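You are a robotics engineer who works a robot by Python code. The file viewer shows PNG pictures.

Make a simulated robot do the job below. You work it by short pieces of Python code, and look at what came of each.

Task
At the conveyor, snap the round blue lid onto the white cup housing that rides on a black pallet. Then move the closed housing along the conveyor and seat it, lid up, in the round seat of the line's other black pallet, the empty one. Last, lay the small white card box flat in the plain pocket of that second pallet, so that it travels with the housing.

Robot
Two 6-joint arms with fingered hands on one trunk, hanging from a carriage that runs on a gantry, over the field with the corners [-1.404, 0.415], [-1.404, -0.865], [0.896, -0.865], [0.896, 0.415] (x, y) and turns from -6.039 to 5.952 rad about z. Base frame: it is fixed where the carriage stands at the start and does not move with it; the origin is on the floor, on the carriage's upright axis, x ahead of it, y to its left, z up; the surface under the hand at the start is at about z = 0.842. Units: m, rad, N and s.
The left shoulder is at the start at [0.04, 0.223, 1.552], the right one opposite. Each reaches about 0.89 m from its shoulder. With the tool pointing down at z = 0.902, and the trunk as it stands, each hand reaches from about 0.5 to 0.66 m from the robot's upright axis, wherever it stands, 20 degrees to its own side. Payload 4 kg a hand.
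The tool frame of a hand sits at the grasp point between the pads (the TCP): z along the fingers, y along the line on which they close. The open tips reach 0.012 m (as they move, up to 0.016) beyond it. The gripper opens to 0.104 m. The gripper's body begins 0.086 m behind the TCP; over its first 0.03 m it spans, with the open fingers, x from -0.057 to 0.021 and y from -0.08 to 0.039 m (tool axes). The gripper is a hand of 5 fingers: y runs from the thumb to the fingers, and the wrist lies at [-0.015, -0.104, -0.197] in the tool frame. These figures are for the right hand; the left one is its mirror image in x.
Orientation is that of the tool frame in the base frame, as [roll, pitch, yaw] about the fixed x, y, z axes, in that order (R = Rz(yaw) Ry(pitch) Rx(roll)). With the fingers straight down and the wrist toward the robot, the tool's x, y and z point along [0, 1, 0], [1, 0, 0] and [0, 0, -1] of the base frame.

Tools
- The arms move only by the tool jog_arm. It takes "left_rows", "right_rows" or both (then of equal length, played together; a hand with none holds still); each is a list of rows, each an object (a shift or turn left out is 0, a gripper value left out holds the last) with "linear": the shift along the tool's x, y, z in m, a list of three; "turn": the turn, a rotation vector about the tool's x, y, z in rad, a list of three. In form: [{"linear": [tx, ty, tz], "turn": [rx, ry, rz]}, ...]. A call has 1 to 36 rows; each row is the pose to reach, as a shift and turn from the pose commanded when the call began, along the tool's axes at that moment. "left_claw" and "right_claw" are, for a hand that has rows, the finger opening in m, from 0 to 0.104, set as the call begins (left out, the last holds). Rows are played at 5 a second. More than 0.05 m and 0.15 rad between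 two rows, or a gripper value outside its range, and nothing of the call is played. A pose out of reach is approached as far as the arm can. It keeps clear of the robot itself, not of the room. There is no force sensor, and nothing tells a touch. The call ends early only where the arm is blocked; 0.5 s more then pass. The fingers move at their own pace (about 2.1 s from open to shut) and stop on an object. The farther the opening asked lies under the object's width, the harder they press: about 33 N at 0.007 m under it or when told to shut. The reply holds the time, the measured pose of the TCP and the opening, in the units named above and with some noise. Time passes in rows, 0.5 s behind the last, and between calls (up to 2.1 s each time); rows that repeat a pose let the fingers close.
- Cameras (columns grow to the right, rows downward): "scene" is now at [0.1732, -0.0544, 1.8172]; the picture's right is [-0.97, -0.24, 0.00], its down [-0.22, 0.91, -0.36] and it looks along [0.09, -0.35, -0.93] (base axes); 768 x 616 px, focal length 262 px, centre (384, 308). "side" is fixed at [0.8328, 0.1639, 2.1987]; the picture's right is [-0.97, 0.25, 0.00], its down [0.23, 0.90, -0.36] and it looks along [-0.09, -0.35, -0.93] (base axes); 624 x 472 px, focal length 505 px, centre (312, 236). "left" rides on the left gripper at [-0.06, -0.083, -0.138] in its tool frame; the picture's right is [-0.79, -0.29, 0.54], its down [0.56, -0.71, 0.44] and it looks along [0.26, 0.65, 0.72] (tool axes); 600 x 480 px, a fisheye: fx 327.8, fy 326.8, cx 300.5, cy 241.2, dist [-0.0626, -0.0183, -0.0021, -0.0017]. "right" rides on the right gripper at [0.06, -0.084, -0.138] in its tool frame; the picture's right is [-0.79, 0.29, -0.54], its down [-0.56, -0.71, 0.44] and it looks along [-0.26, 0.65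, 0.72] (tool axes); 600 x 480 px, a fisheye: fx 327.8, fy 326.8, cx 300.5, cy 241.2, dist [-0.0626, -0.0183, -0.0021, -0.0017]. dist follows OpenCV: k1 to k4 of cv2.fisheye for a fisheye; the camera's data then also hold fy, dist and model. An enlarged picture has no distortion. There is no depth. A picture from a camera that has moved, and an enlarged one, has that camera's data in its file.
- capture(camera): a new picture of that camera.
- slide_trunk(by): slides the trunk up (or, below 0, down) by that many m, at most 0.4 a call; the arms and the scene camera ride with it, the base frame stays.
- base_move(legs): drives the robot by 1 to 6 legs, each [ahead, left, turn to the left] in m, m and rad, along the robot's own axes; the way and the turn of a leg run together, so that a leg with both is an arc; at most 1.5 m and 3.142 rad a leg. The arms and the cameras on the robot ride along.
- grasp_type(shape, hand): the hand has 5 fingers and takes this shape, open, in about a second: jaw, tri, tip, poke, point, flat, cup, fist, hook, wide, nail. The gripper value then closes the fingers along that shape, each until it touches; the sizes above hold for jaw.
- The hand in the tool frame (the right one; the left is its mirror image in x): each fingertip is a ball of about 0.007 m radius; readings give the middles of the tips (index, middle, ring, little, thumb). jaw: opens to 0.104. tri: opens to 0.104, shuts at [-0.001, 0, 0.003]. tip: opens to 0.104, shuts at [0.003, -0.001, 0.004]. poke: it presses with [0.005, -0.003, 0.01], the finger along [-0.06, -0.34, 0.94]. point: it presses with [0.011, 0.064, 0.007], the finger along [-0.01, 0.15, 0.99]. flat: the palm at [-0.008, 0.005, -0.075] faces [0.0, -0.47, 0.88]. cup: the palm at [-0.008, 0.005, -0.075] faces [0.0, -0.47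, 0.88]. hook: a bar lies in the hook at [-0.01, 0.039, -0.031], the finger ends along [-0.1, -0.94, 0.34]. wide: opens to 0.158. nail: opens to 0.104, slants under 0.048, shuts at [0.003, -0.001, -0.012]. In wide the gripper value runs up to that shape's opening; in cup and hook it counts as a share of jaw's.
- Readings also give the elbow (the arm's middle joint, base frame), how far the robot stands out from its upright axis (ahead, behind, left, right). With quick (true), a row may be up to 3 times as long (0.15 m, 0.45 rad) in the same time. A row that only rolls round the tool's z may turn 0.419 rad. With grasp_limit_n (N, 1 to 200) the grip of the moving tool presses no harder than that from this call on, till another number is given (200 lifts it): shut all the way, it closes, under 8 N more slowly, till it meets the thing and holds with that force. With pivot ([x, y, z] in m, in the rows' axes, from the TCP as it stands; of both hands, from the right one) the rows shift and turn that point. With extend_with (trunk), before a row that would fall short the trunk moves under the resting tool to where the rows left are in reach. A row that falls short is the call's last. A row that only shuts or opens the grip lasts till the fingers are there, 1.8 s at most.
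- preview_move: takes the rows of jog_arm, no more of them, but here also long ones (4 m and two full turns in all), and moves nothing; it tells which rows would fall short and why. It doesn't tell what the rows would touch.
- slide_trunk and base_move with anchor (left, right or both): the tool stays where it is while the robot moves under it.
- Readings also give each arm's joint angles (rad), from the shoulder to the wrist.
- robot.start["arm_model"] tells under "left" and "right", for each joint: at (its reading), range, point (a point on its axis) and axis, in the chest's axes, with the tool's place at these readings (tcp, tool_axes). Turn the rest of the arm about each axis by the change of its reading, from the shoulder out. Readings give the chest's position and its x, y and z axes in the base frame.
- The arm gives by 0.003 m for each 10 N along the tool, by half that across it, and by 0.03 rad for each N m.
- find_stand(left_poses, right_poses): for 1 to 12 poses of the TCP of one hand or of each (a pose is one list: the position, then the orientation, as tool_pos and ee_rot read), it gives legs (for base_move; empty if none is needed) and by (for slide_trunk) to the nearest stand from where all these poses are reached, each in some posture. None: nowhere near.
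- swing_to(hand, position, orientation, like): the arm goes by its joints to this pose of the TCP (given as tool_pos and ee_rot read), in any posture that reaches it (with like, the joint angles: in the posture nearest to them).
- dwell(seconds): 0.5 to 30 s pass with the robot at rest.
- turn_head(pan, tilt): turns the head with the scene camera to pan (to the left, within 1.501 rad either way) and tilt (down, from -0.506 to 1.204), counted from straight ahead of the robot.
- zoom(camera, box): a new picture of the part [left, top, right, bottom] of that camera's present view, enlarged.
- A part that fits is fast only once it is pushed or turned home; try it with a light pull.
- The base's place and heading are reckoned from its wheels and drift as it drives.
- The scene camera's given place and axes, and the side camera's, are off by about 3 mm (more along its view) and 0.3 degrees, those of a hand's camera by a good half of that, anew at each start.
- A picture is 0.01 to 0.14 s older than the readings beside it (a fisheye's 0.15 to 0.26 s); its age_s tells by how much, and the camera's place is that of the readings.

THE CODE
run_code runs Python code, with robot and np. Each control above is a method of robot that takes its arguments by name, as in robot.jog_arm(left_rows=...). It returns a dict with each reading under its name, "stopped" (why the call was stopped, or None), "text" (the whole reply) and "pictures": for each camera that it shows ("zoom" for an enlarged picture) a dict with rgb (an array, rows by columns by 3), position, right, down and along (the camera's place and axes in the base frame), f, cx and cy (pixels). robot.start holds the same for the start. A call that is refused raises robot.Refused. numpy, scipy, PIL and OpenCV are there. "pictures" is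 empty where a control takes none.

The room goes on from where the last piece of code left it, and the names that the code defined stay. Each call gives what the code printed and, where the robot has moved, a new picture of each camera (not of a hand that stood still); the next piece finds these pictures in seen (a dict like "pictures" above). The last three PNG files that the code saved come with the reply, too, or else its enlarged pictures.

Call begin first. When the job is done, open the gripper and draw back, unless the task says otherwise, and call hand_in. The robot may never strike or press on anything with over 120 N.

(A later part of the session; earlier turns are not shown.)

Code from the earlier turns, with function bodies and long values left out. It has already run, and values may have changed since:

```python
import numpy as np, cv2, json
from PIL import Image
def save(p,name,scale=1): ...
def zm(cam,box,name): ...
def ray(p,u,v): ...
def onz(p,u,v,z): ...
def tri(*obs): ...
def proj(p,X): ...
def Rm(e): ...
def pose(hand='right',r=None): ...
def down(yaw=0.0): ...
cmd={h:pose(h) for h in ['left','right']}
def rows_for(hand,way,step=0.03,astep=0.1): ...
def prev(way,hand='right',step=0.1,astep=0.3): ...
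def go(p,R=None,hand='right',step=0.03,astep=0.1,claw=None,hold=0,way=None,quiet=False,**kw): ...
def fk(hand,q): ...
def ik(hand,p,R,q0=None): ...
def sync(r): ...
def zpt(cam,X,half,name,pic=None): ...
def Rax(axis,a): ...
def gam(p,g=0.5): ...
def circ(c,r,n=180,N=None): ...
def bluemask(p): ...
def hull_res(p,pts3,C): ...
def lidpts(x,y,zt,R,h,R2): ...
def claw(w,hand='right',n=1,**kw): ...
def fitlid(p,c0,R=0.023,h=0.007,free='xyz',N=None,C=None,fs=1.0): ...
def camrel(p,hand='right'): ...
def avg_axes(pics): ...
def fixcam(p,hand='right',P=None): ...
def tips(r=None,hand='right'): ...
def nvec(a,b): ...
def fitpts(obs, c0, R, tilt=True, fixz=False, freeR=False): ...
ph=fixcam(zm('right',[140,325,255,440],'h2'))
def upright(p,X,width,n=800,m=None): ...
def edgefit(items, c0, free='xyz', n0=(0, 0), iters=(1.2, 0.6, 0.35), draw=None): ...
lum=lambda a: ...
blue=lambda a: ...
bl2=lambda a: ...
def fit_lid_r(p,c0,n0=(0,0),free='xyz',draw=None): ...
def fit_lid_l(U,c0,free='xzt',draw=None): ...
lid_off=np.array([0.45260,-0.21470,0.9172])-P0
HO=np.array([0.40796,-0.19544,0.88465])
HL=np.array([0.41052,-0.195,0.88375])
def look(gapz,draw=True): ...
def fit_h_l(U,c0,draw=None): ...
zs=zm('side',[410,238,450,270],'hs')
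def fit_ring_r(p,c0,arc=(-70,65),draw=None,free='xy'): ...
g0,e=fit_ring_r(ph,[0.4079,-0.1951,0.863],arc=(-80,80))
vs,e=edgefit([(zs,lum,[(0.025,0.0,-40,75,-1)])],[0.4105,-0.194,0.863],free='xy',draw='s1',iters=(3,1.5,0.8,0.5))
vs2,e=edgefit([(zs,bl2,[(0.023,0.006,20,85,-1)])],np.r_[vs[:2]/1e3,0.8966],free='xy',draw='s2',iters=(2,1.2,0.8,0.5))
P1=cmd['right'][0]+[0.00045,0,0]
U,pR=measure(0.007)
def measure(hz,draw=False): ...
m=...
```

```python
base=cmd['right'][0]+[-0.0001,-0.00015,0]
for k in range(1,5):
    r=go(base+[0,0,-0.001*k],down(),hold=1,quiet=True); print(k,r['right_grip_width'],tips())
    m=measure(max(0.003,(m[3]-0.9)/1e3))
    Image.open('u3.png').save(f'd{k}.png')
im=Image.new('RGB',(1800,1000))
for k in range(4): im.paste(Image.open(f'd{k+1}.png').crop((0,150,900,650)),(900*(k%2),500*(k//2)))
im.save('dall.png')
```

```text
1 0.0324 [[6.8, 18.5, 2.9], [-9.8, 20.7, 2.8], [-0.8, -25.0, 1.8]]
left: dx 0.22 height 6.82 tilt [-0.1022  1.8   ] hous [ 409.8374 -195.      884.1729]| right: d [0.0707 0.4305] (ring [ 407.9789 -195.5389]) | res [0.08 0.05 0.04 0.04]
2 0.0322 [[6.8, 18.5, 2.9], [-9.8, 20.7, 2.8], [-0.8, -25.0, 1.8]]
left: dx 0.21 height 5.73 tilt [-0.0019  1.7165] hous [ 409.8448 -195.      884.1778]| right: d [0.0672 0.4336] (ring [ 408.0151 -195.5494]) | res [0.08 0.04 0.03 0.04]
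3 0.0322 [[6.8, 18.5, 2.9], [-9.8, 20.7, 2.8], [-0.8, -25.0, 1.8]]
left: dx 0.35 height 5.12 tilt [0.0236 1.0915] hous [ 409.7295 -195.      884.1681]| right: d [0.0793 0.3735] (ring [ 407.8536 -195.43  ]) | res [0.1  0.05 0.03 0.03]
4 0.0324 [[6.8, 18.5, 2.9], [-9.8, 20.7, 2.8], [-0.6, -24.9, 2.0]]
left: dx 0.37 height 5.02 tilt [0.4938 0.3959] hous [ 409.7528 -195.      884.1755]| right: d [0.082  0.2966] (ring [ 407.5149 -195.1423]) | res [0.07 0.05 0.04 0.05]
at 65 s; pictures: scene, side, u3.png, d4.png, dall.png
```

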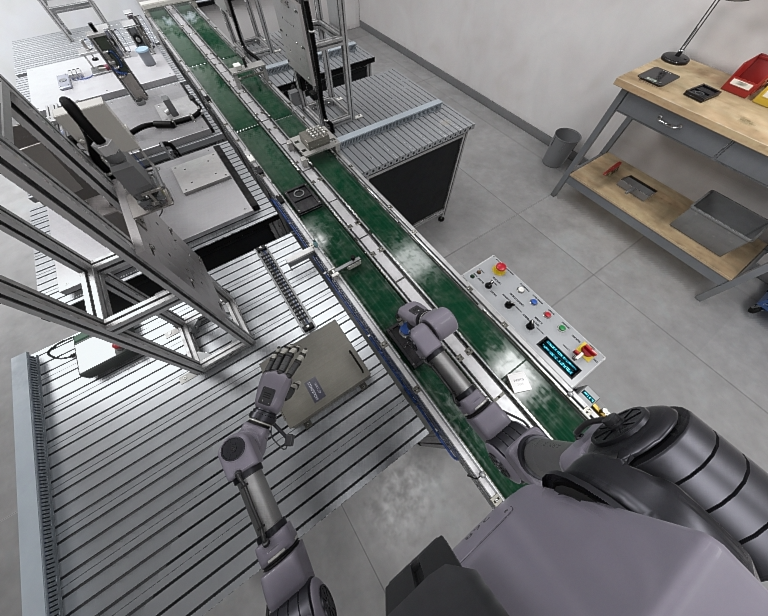

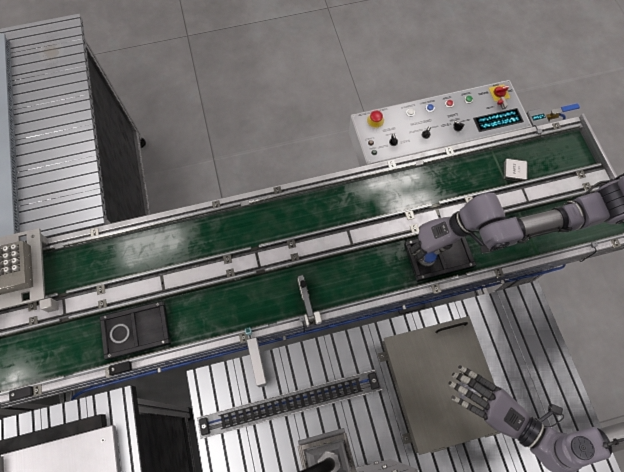

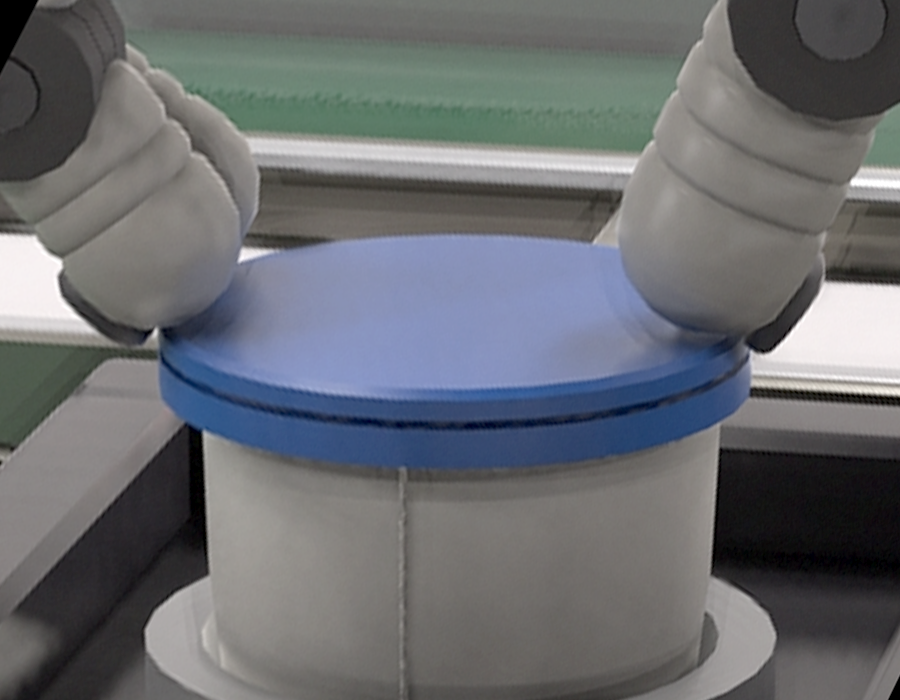

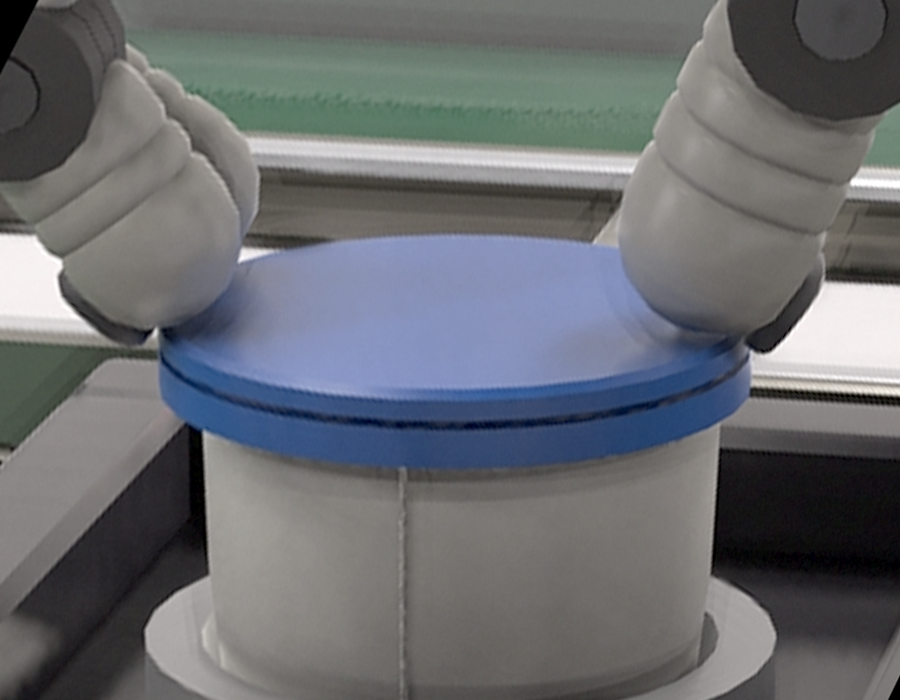

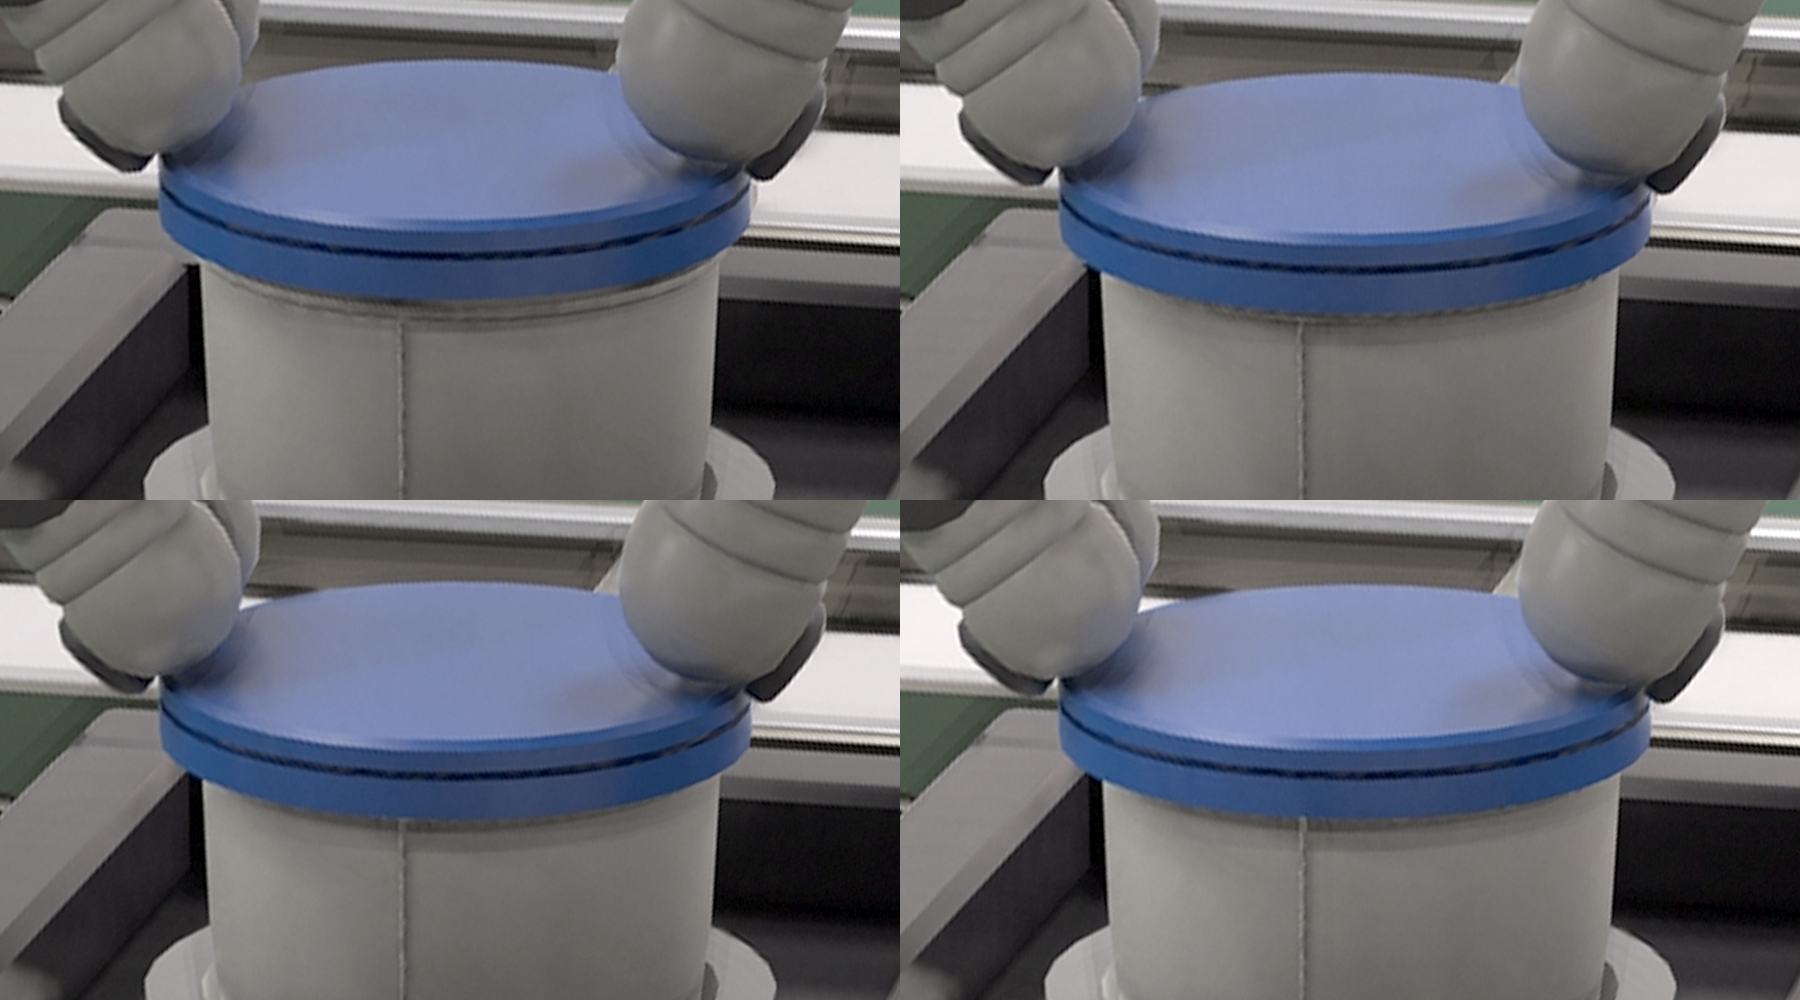

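```python
for k in [6,8,10,12]:
    r=go(base+[0,0,-0.001*k],down(),step=0.001,hold=1,quiet=True); print(k,r['right_tool_pos'],r['right_grip_width'],tips())
    m=measure(max(0.003,(m[3]-0.3)/1e3))
    if m[3]<3.8 or r['stopped'] or abs(m[0])>1.2: break
```

```text
6 [0.4161, -0.193, 0.8986] 0.0328 [[6.8, 18.5, 2.9], [-9.8, 20.7, 2.8], [-0.1, -24.9, 1.7]]
left: dx 1.20 height 4.75 tilt [2.2933 1.4275] hous [ 409.5522 -195.      883.9376]| right: d [ 1.9372 -0.9004] (ring [ 406.1989 -194.4409]) | res [0.09 0.05 0.06 0.06]
at 65 s; pictures: scene, side, z_Lh.png, z_l2.png, u3.png
```

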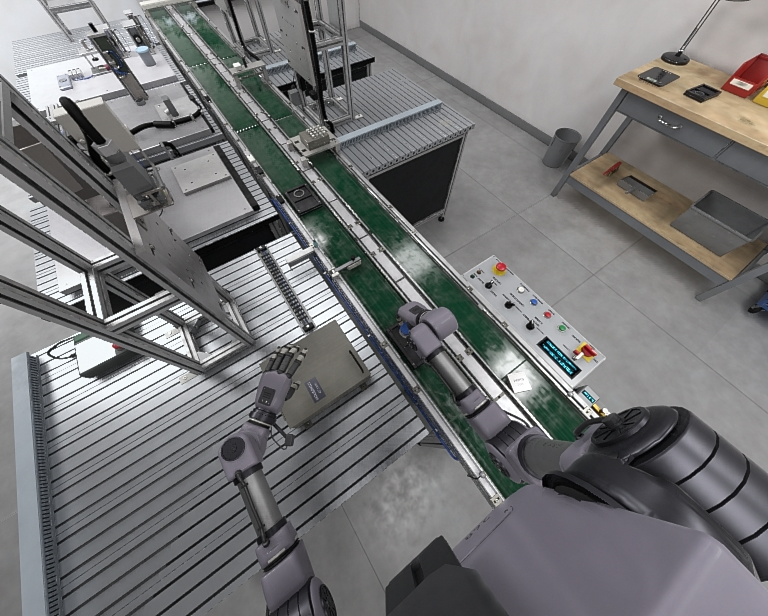

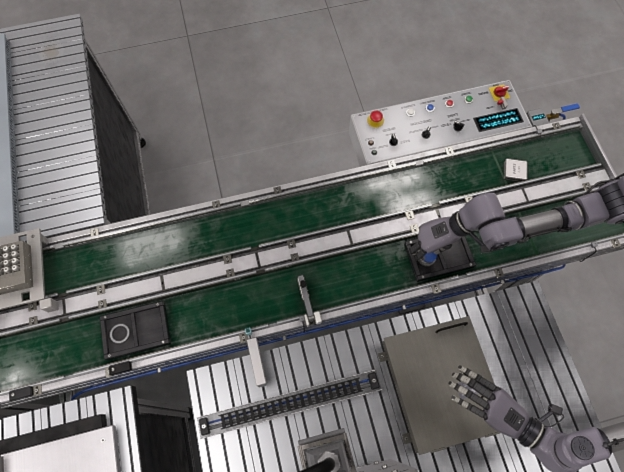

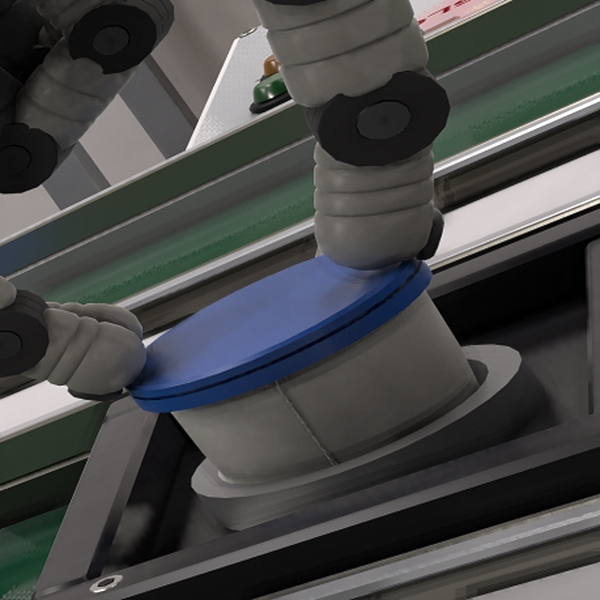

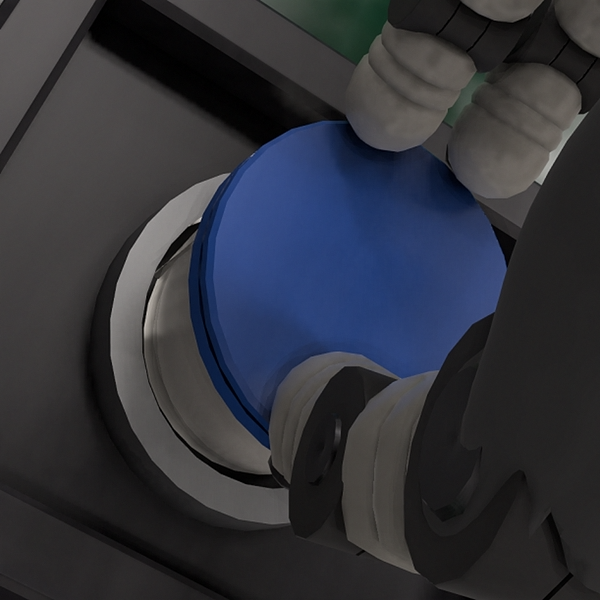

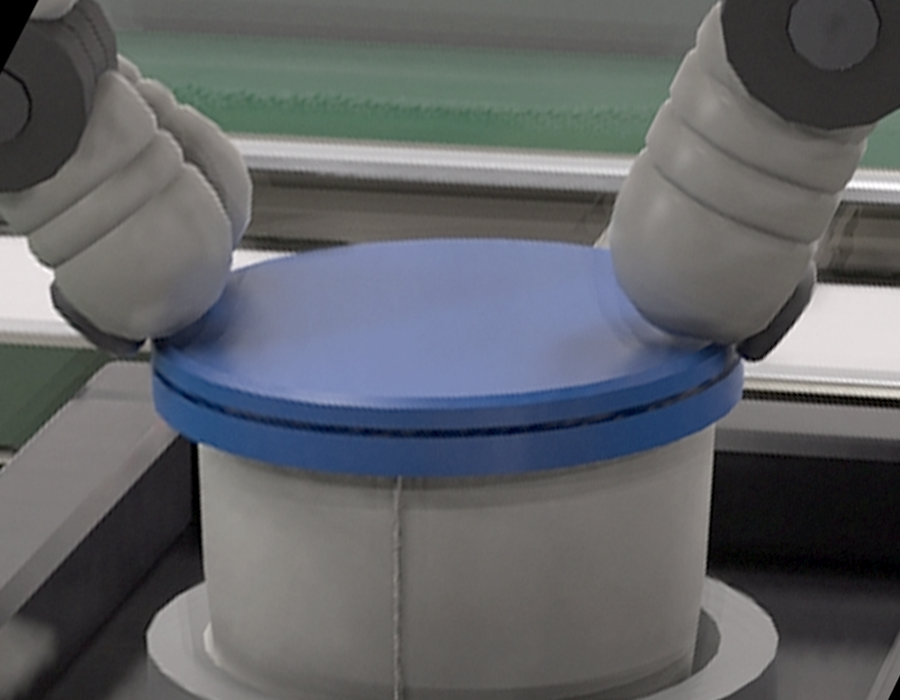

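```python
def side_state(hz):
    U,pR=look(hz)
    g,e1=edgefit([(U,lum,[(0.02495,0.0,70,125,-1),(0.02495,0.0,235,290,-1)])],[0.4098,-0.195,0.8626],free='xz',iters=(1.2,0.6,0.3))
    vl,e2=fit_lid_l(U,[g[0]/1e3+0.0004,-0.195,g[2]/1e3+0.0216+hz])
    print('  lid-ring dx %.2f  height over rim %.2f  tilt %s  ring %s res %.2f %.2f'%(vl[0]-g[0],vl[2]-g[2]-21.6,vl[3:5],g[[0,2]],e1,e2))
    save(gam(U,0.7),'u3.png'); return vl[0]-g[0],vl[2]-g[2]-21.6,vl[3],vl[4]
s=side_state(0.0048)
r=go(base+[-0.001,0,-0.006],down(),step=0.001,hold=1,quiet=True); print(r['right_tool_pos'],r['right_ee_rot'],r['right_grip_width'],tips()); s=side_state(0.0048)
r=go(base+[-0.002,0,-0.008],down(),step=0.001,hold=1,quiet=True); print(r['right_tool_pos'],r['right_ee_rot'],r['right_grip_width'],tips()); s=side_state(0.0045)
```

```text
lid-ring dx 1.22  height over rim 4.75  tilt [2.272  1.4125]  ring [409.5386 862.3365] res 0.08 0.05
[0.4156, -0.1929, 0.8986] [-3.138, 0.0, 1.57] 0.0329 [[7.2, 19.1, 2.6], [-9.8, 20.7, 2.8], [-0.1, -24.9, 1.7]]
  lid-ring dx 0.90  height over rim 4.76  tilt [2.2575 1.0267]  ring [409.4498 862.4819] res 0.09 0.05
[0.4157, -0.1931, 0.8984] [-3.14, 0.0, 1.57] 0.0329 [[7.2, 19.1, 2.6], [-9.8, 21.5, 3.2], [-0.2, -24.1, 2.3]]
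  lid-ring dx 0.69  height over rim 4.73  tilt [2.2285 0.888 ]  ring [409.1846 862.3147] res 0.08 0.05
at 67 s; pictures: scene, side, z_Lh.png, z_l2.png, u3.png
```

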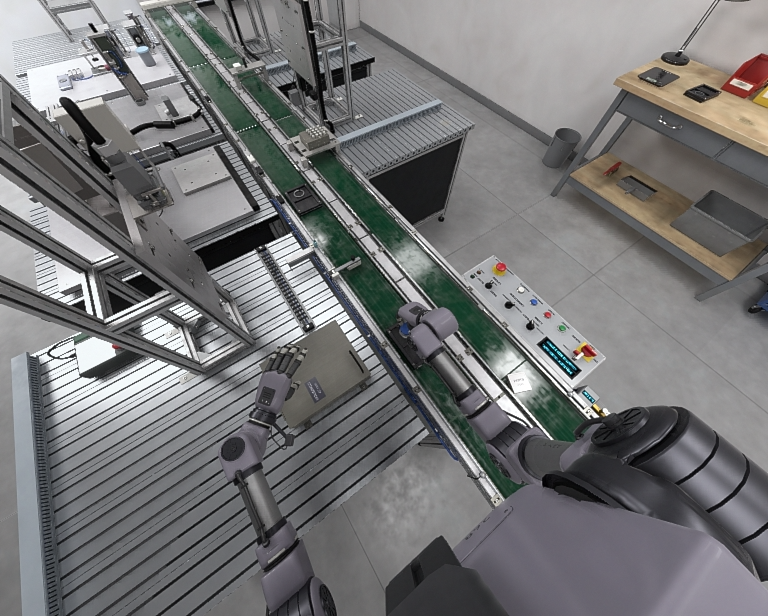

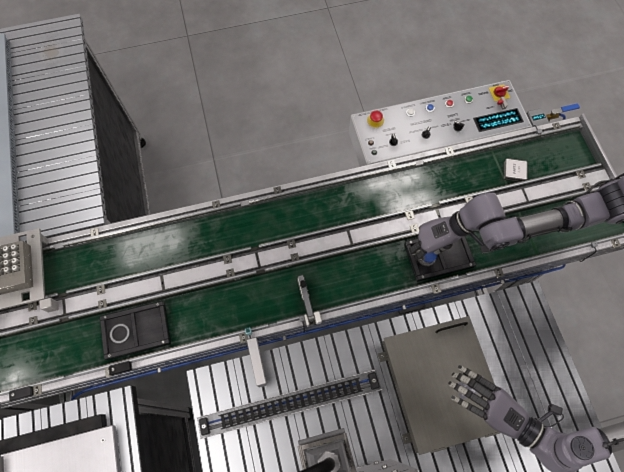

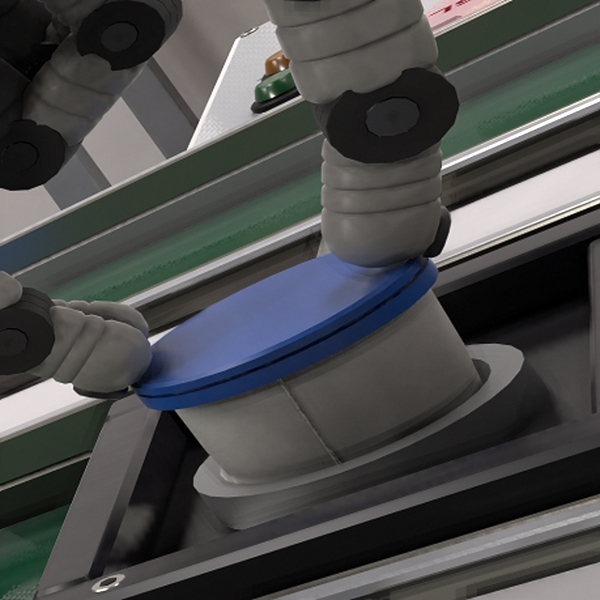

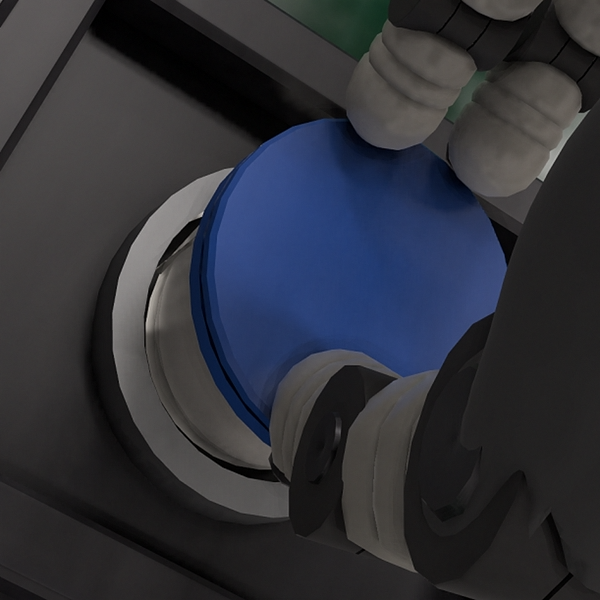

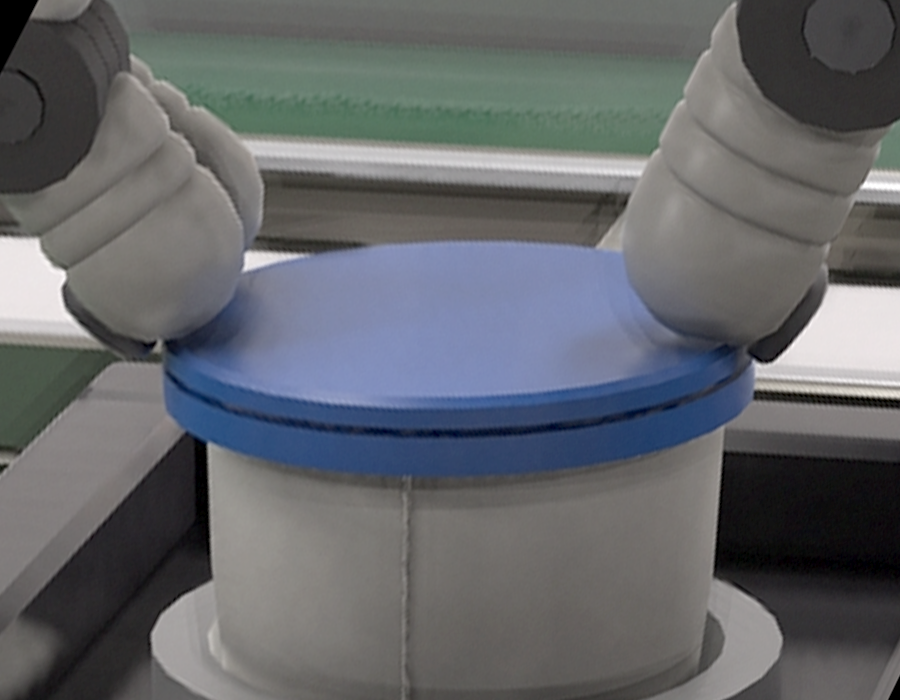

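```python
xc=-0.002
for k in [10,12,14]:
    xc+=-0.0005-0.0005*(s[0]-0.5)
    r=go(base+[xc,0,-0.001*k],down(),step=0.001,hold=1,quiet=True); print(k,xc,r['right_tool_pos'],r['right_ee_rot'],r['right_grip_width'],tips())
    s=side_state(max(0.003,(s[1]-0.3)/1e3))
    if s[1]<3.8 or r['stopped'] or abs(s[0])>1.6 or abs(s[2])>5: break
```

```text
10 -0.0025959916460204227 [0.4163, -0.1941, 0.8972] [-3.138, 0.002, 1.57] 0.0333 [[7.2, 19.1, 2.6], [-9.8, 21.5, 3.2], [-0.5, -23.7, 2.1]]
  lid-ring dx 0.95  height over rim 4.65  tilt [2.8231 0.5847]  ring [409.1007 862.2234] res 0.08 0.06
12 -0.0033203465729138484 [0.4163, -0.1944, 0.897] [-3.138, 0.0, 1.57] 0.0338 [[7.2, 19.1, 2.6], [-9.6, 22.8, 3.8], [-0.6, -24.1, 2.1]]
  lid-ring dx 1.04  height over rim 4.57  tilt [3.4533 0.4678]  ring [408.8123 862.0703] res 0.08 0.05
14 -0.004090582298139708 [0.4163, -0.1944, 0.8969] [-3.138, 0.0, 1.57] 0.034 [[7.2, 19.1, 2.6], [-9.6, 22.8, 3.8], [-0.6, -24.1, 2.1]]
  lid-ring dx 1.29  height over rim 4.51  tilt [3.6784 0.4924]  ring [408.707  861.9239] res 0.07 0.05
at 70 s; pictures: scene, side, z_Lh.png, z_l2.png, u3.png
```

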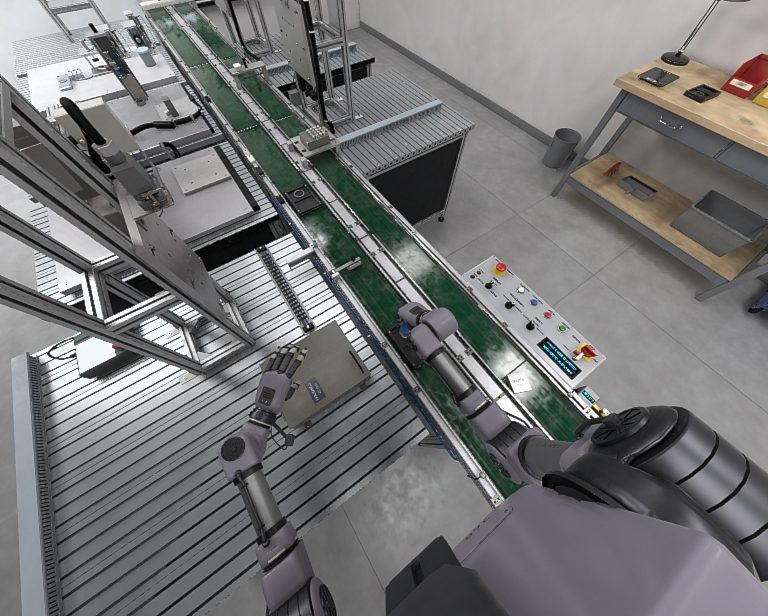

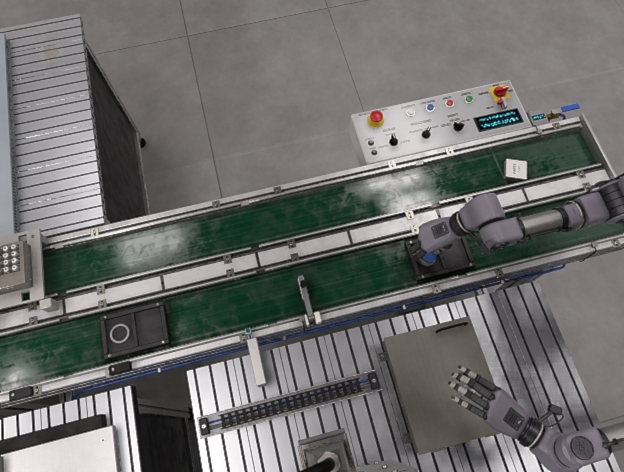

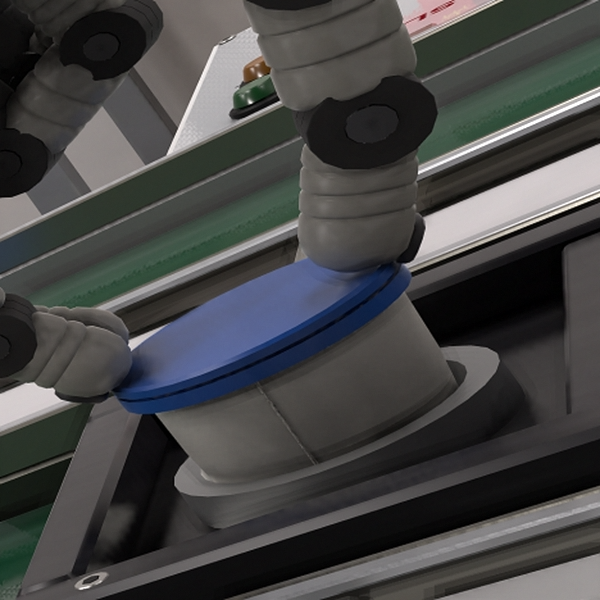

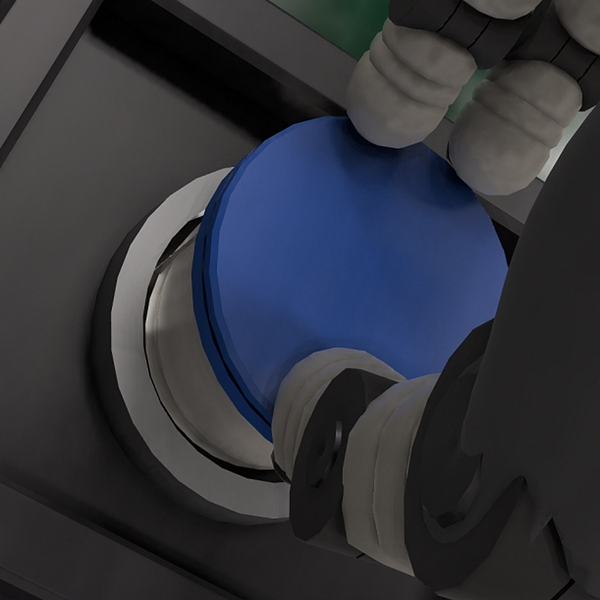

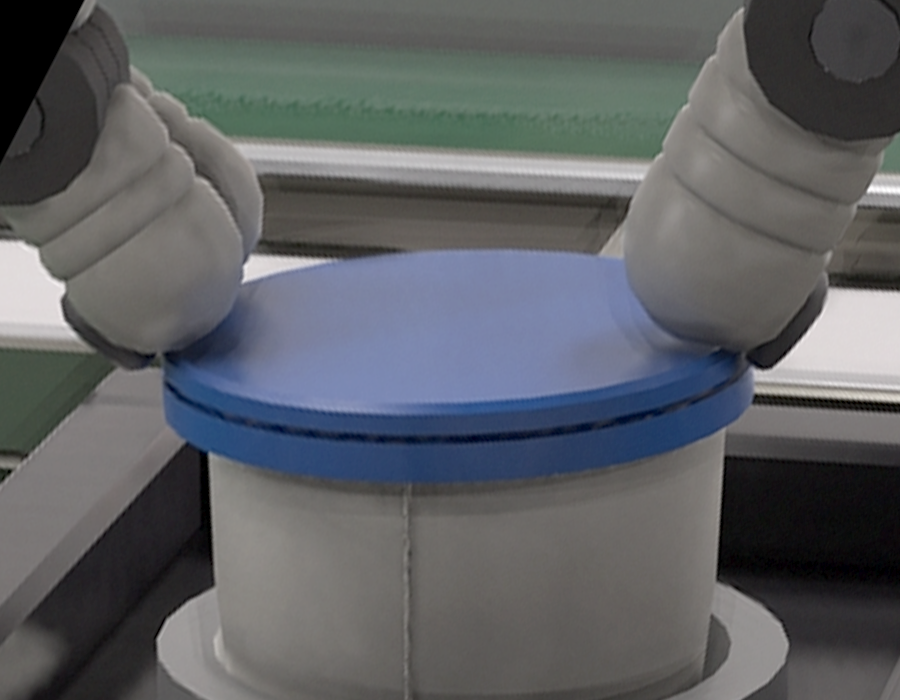

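```python
r=go(base+[-0.0003,0,-0.0035],down(),step=0.0015,hold=2,quiet=True); print(r['right_tool_pos'],r['right_ee_rot'],r['right_grip_width'],tips())
s=side_state(0.0048)
```

```text
[0.4158, -0.1943, 0.8976] [-3.138, 0.0, 1.57] 0.0329 [[7.2, 19.1, 2.6], [-10.0, 22.2, 3.1], [-1.7, -24.1, 2.1]]
  lid-ring dx 0.67  height over rim 4.83  tilt [2.1069 2.3512]  ring [409.5554 862.3057] res 0.09 0.05
at 72 s; pictures: scene, side, z_Lh.png, z_l2.png, u3.png
```

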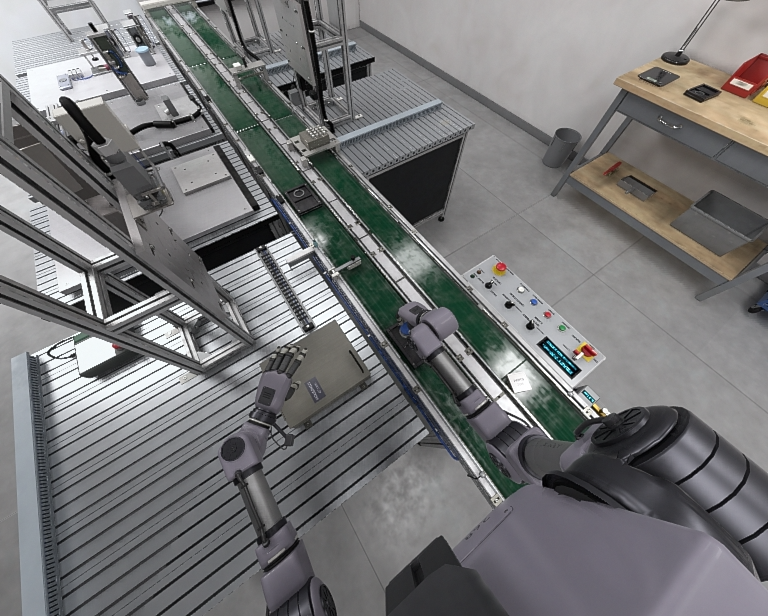

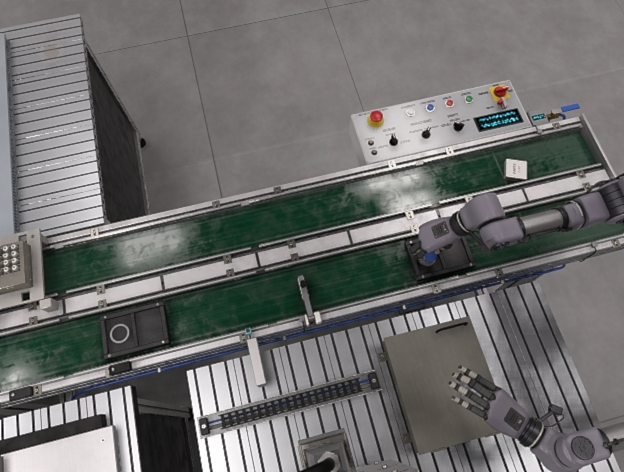

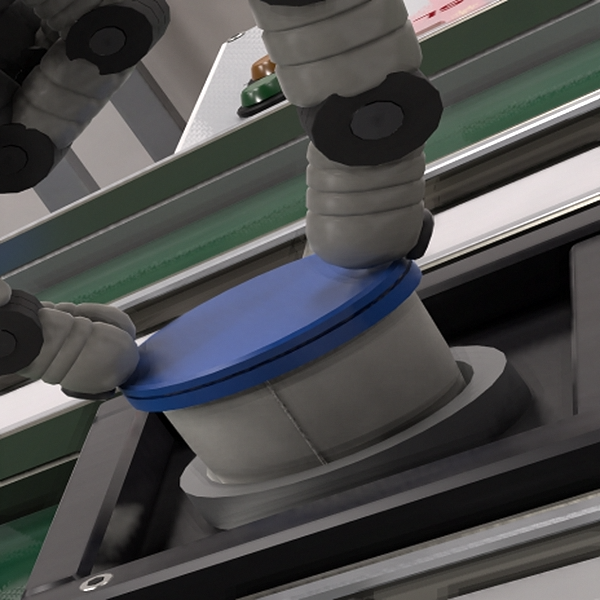

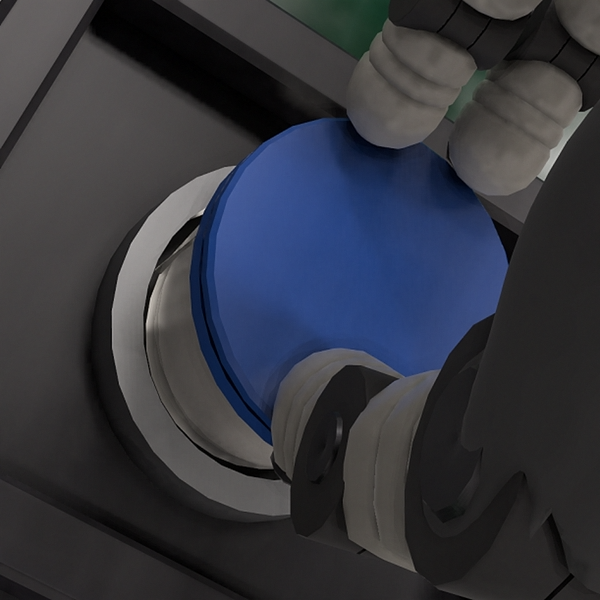

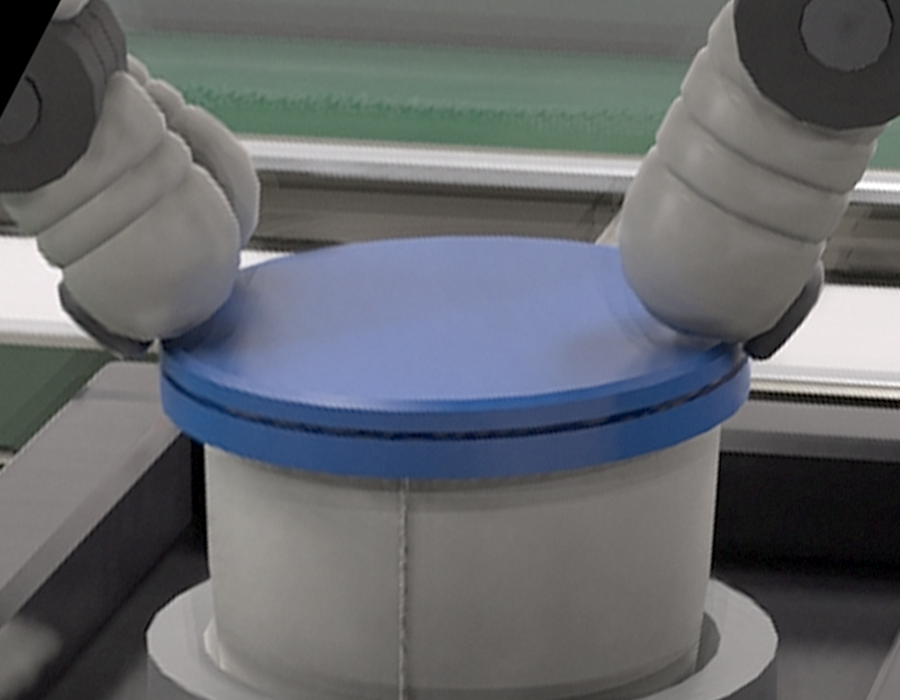

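```python
r=go(base+[-0.0003,0,0.0015],down(),step=0.001,hold=2,quiet=True); print(r['right_tool_pos'],r['right_ee_rot'],r['right_grip_width'],tips())
s=side_state(0.008)
```

```text
[0.4159, -0.1936, 0.9025] [-3.14, 0.0, 1.57] 0.033 [[7.2, 19.1, 2.6], [-10.0, 22.2, 3.1], [-1.7, -24.1, 2.1]]
  lid-ring dx 0.64  height over rim 9.06  tilt [0.8239 2.5663]  ring [409.6915 862.5428] res 0.09 0.09
at 73 s; pictures: scene, right, side, z_Lh.png, z_l2.png, u3.png
```

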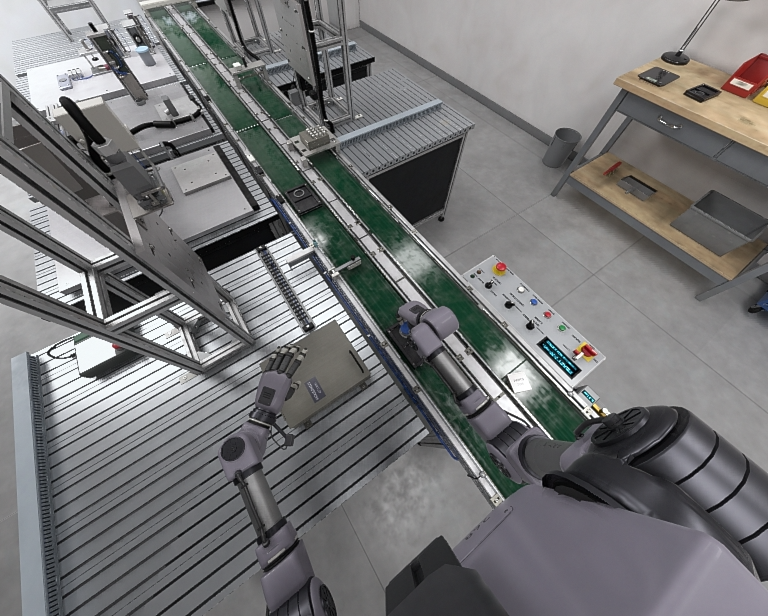

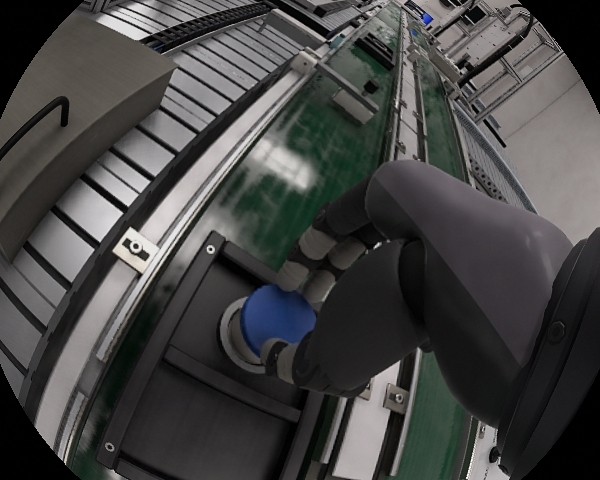

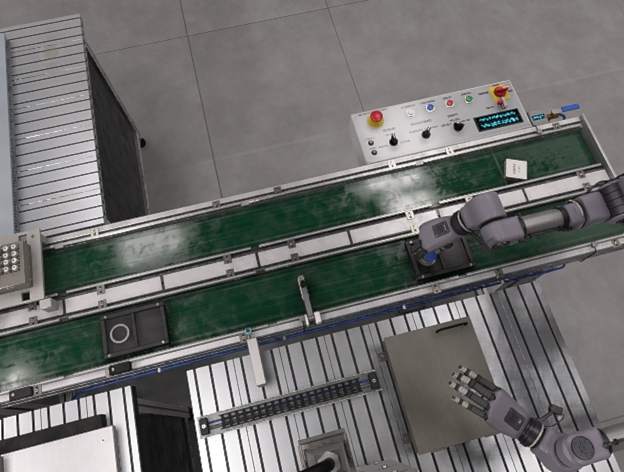

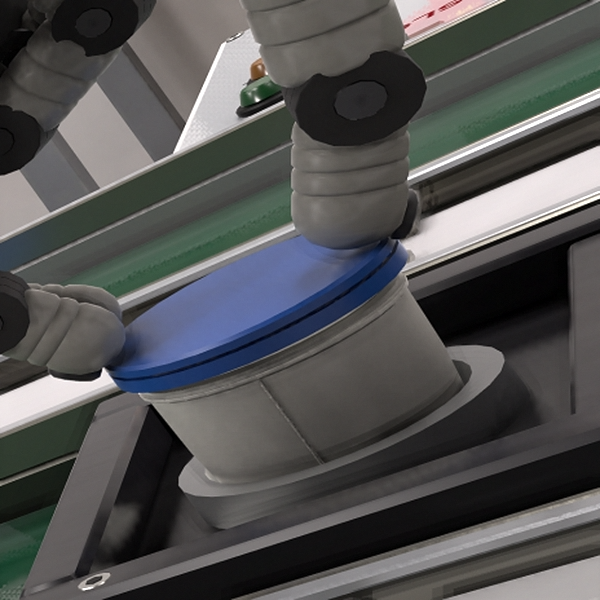

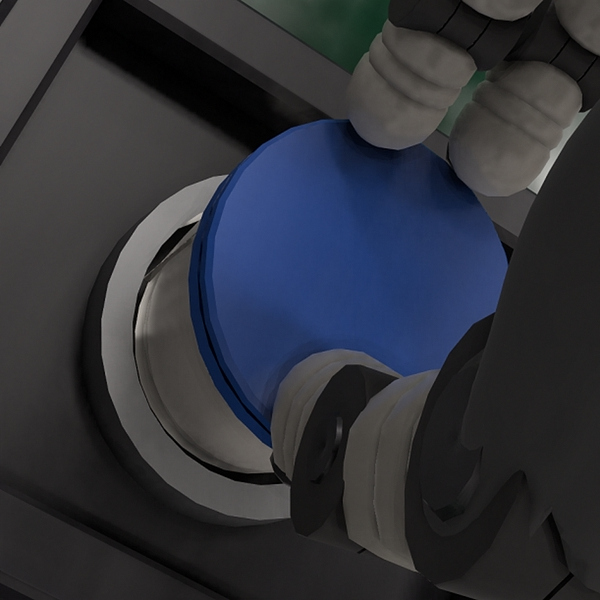

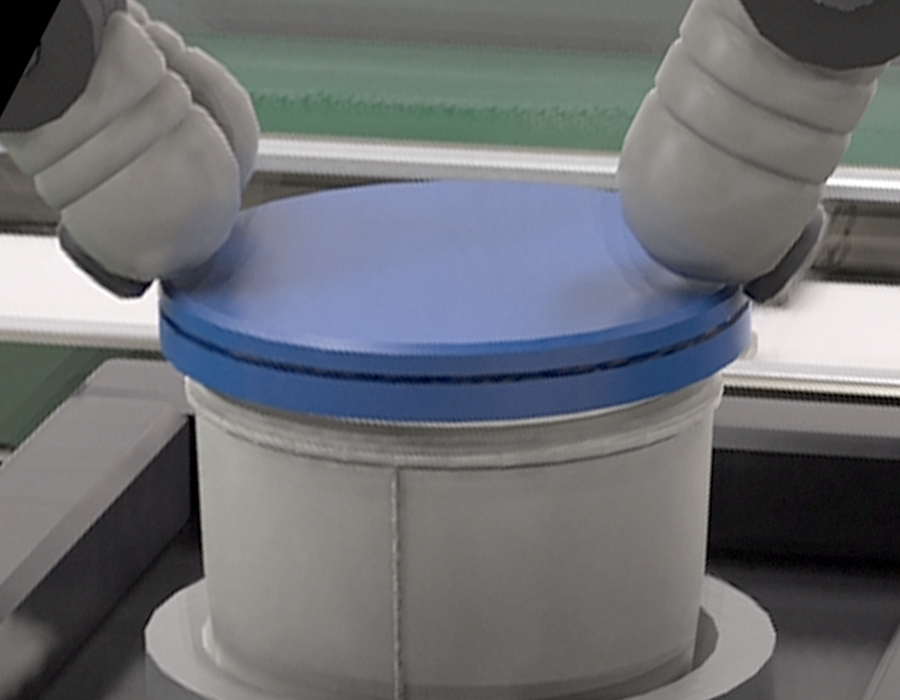

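```python
r=go(base+[-0.0003,0,-0.0035],down(),step=0.001,hold=2,quiet=True); s=side_state(0.005)
r=claw(0.046,n=4); print(r['right_grip_width'],tips()); s=side_state(0.005); Image.open('u3.png').save('u1.png')
r=go(base+[-0.0003,0,0.02],down(),step=0.004,hold=1,quiet=True)
r=go(base+[0.035,-0.012,0.03],down(),step=0.01,hold=1,quiet=True)
s=side_state(0.005)
pT=fixcam(zpt('right',HO,58,'top'))
```

```text
lid-ring dx 0.18  height over rim 4.67  tilt [1.173  2.9426]  ring [409.7882 862.5616] res 0.09 0.05
0.0463 [[8.3, 29.5, 4.2], [-9.9, 30.7, 4.6], [0.2, -32.2, 3.2]]
  lid-ring dx 1.21  height over rim 3.63  tilt [0.1758 0.4628]  ring [409.7143 862.6052] res 0.10 0.05
  lid-ring dx 1.25  height over rim 3.61  tilt [0.1234 0.4941]  ring [409.4618 862.6119] res 0.10 0.05
at 79 s; pictures: scene, right, side, z_l2.png, u3.png, z_top.png
```

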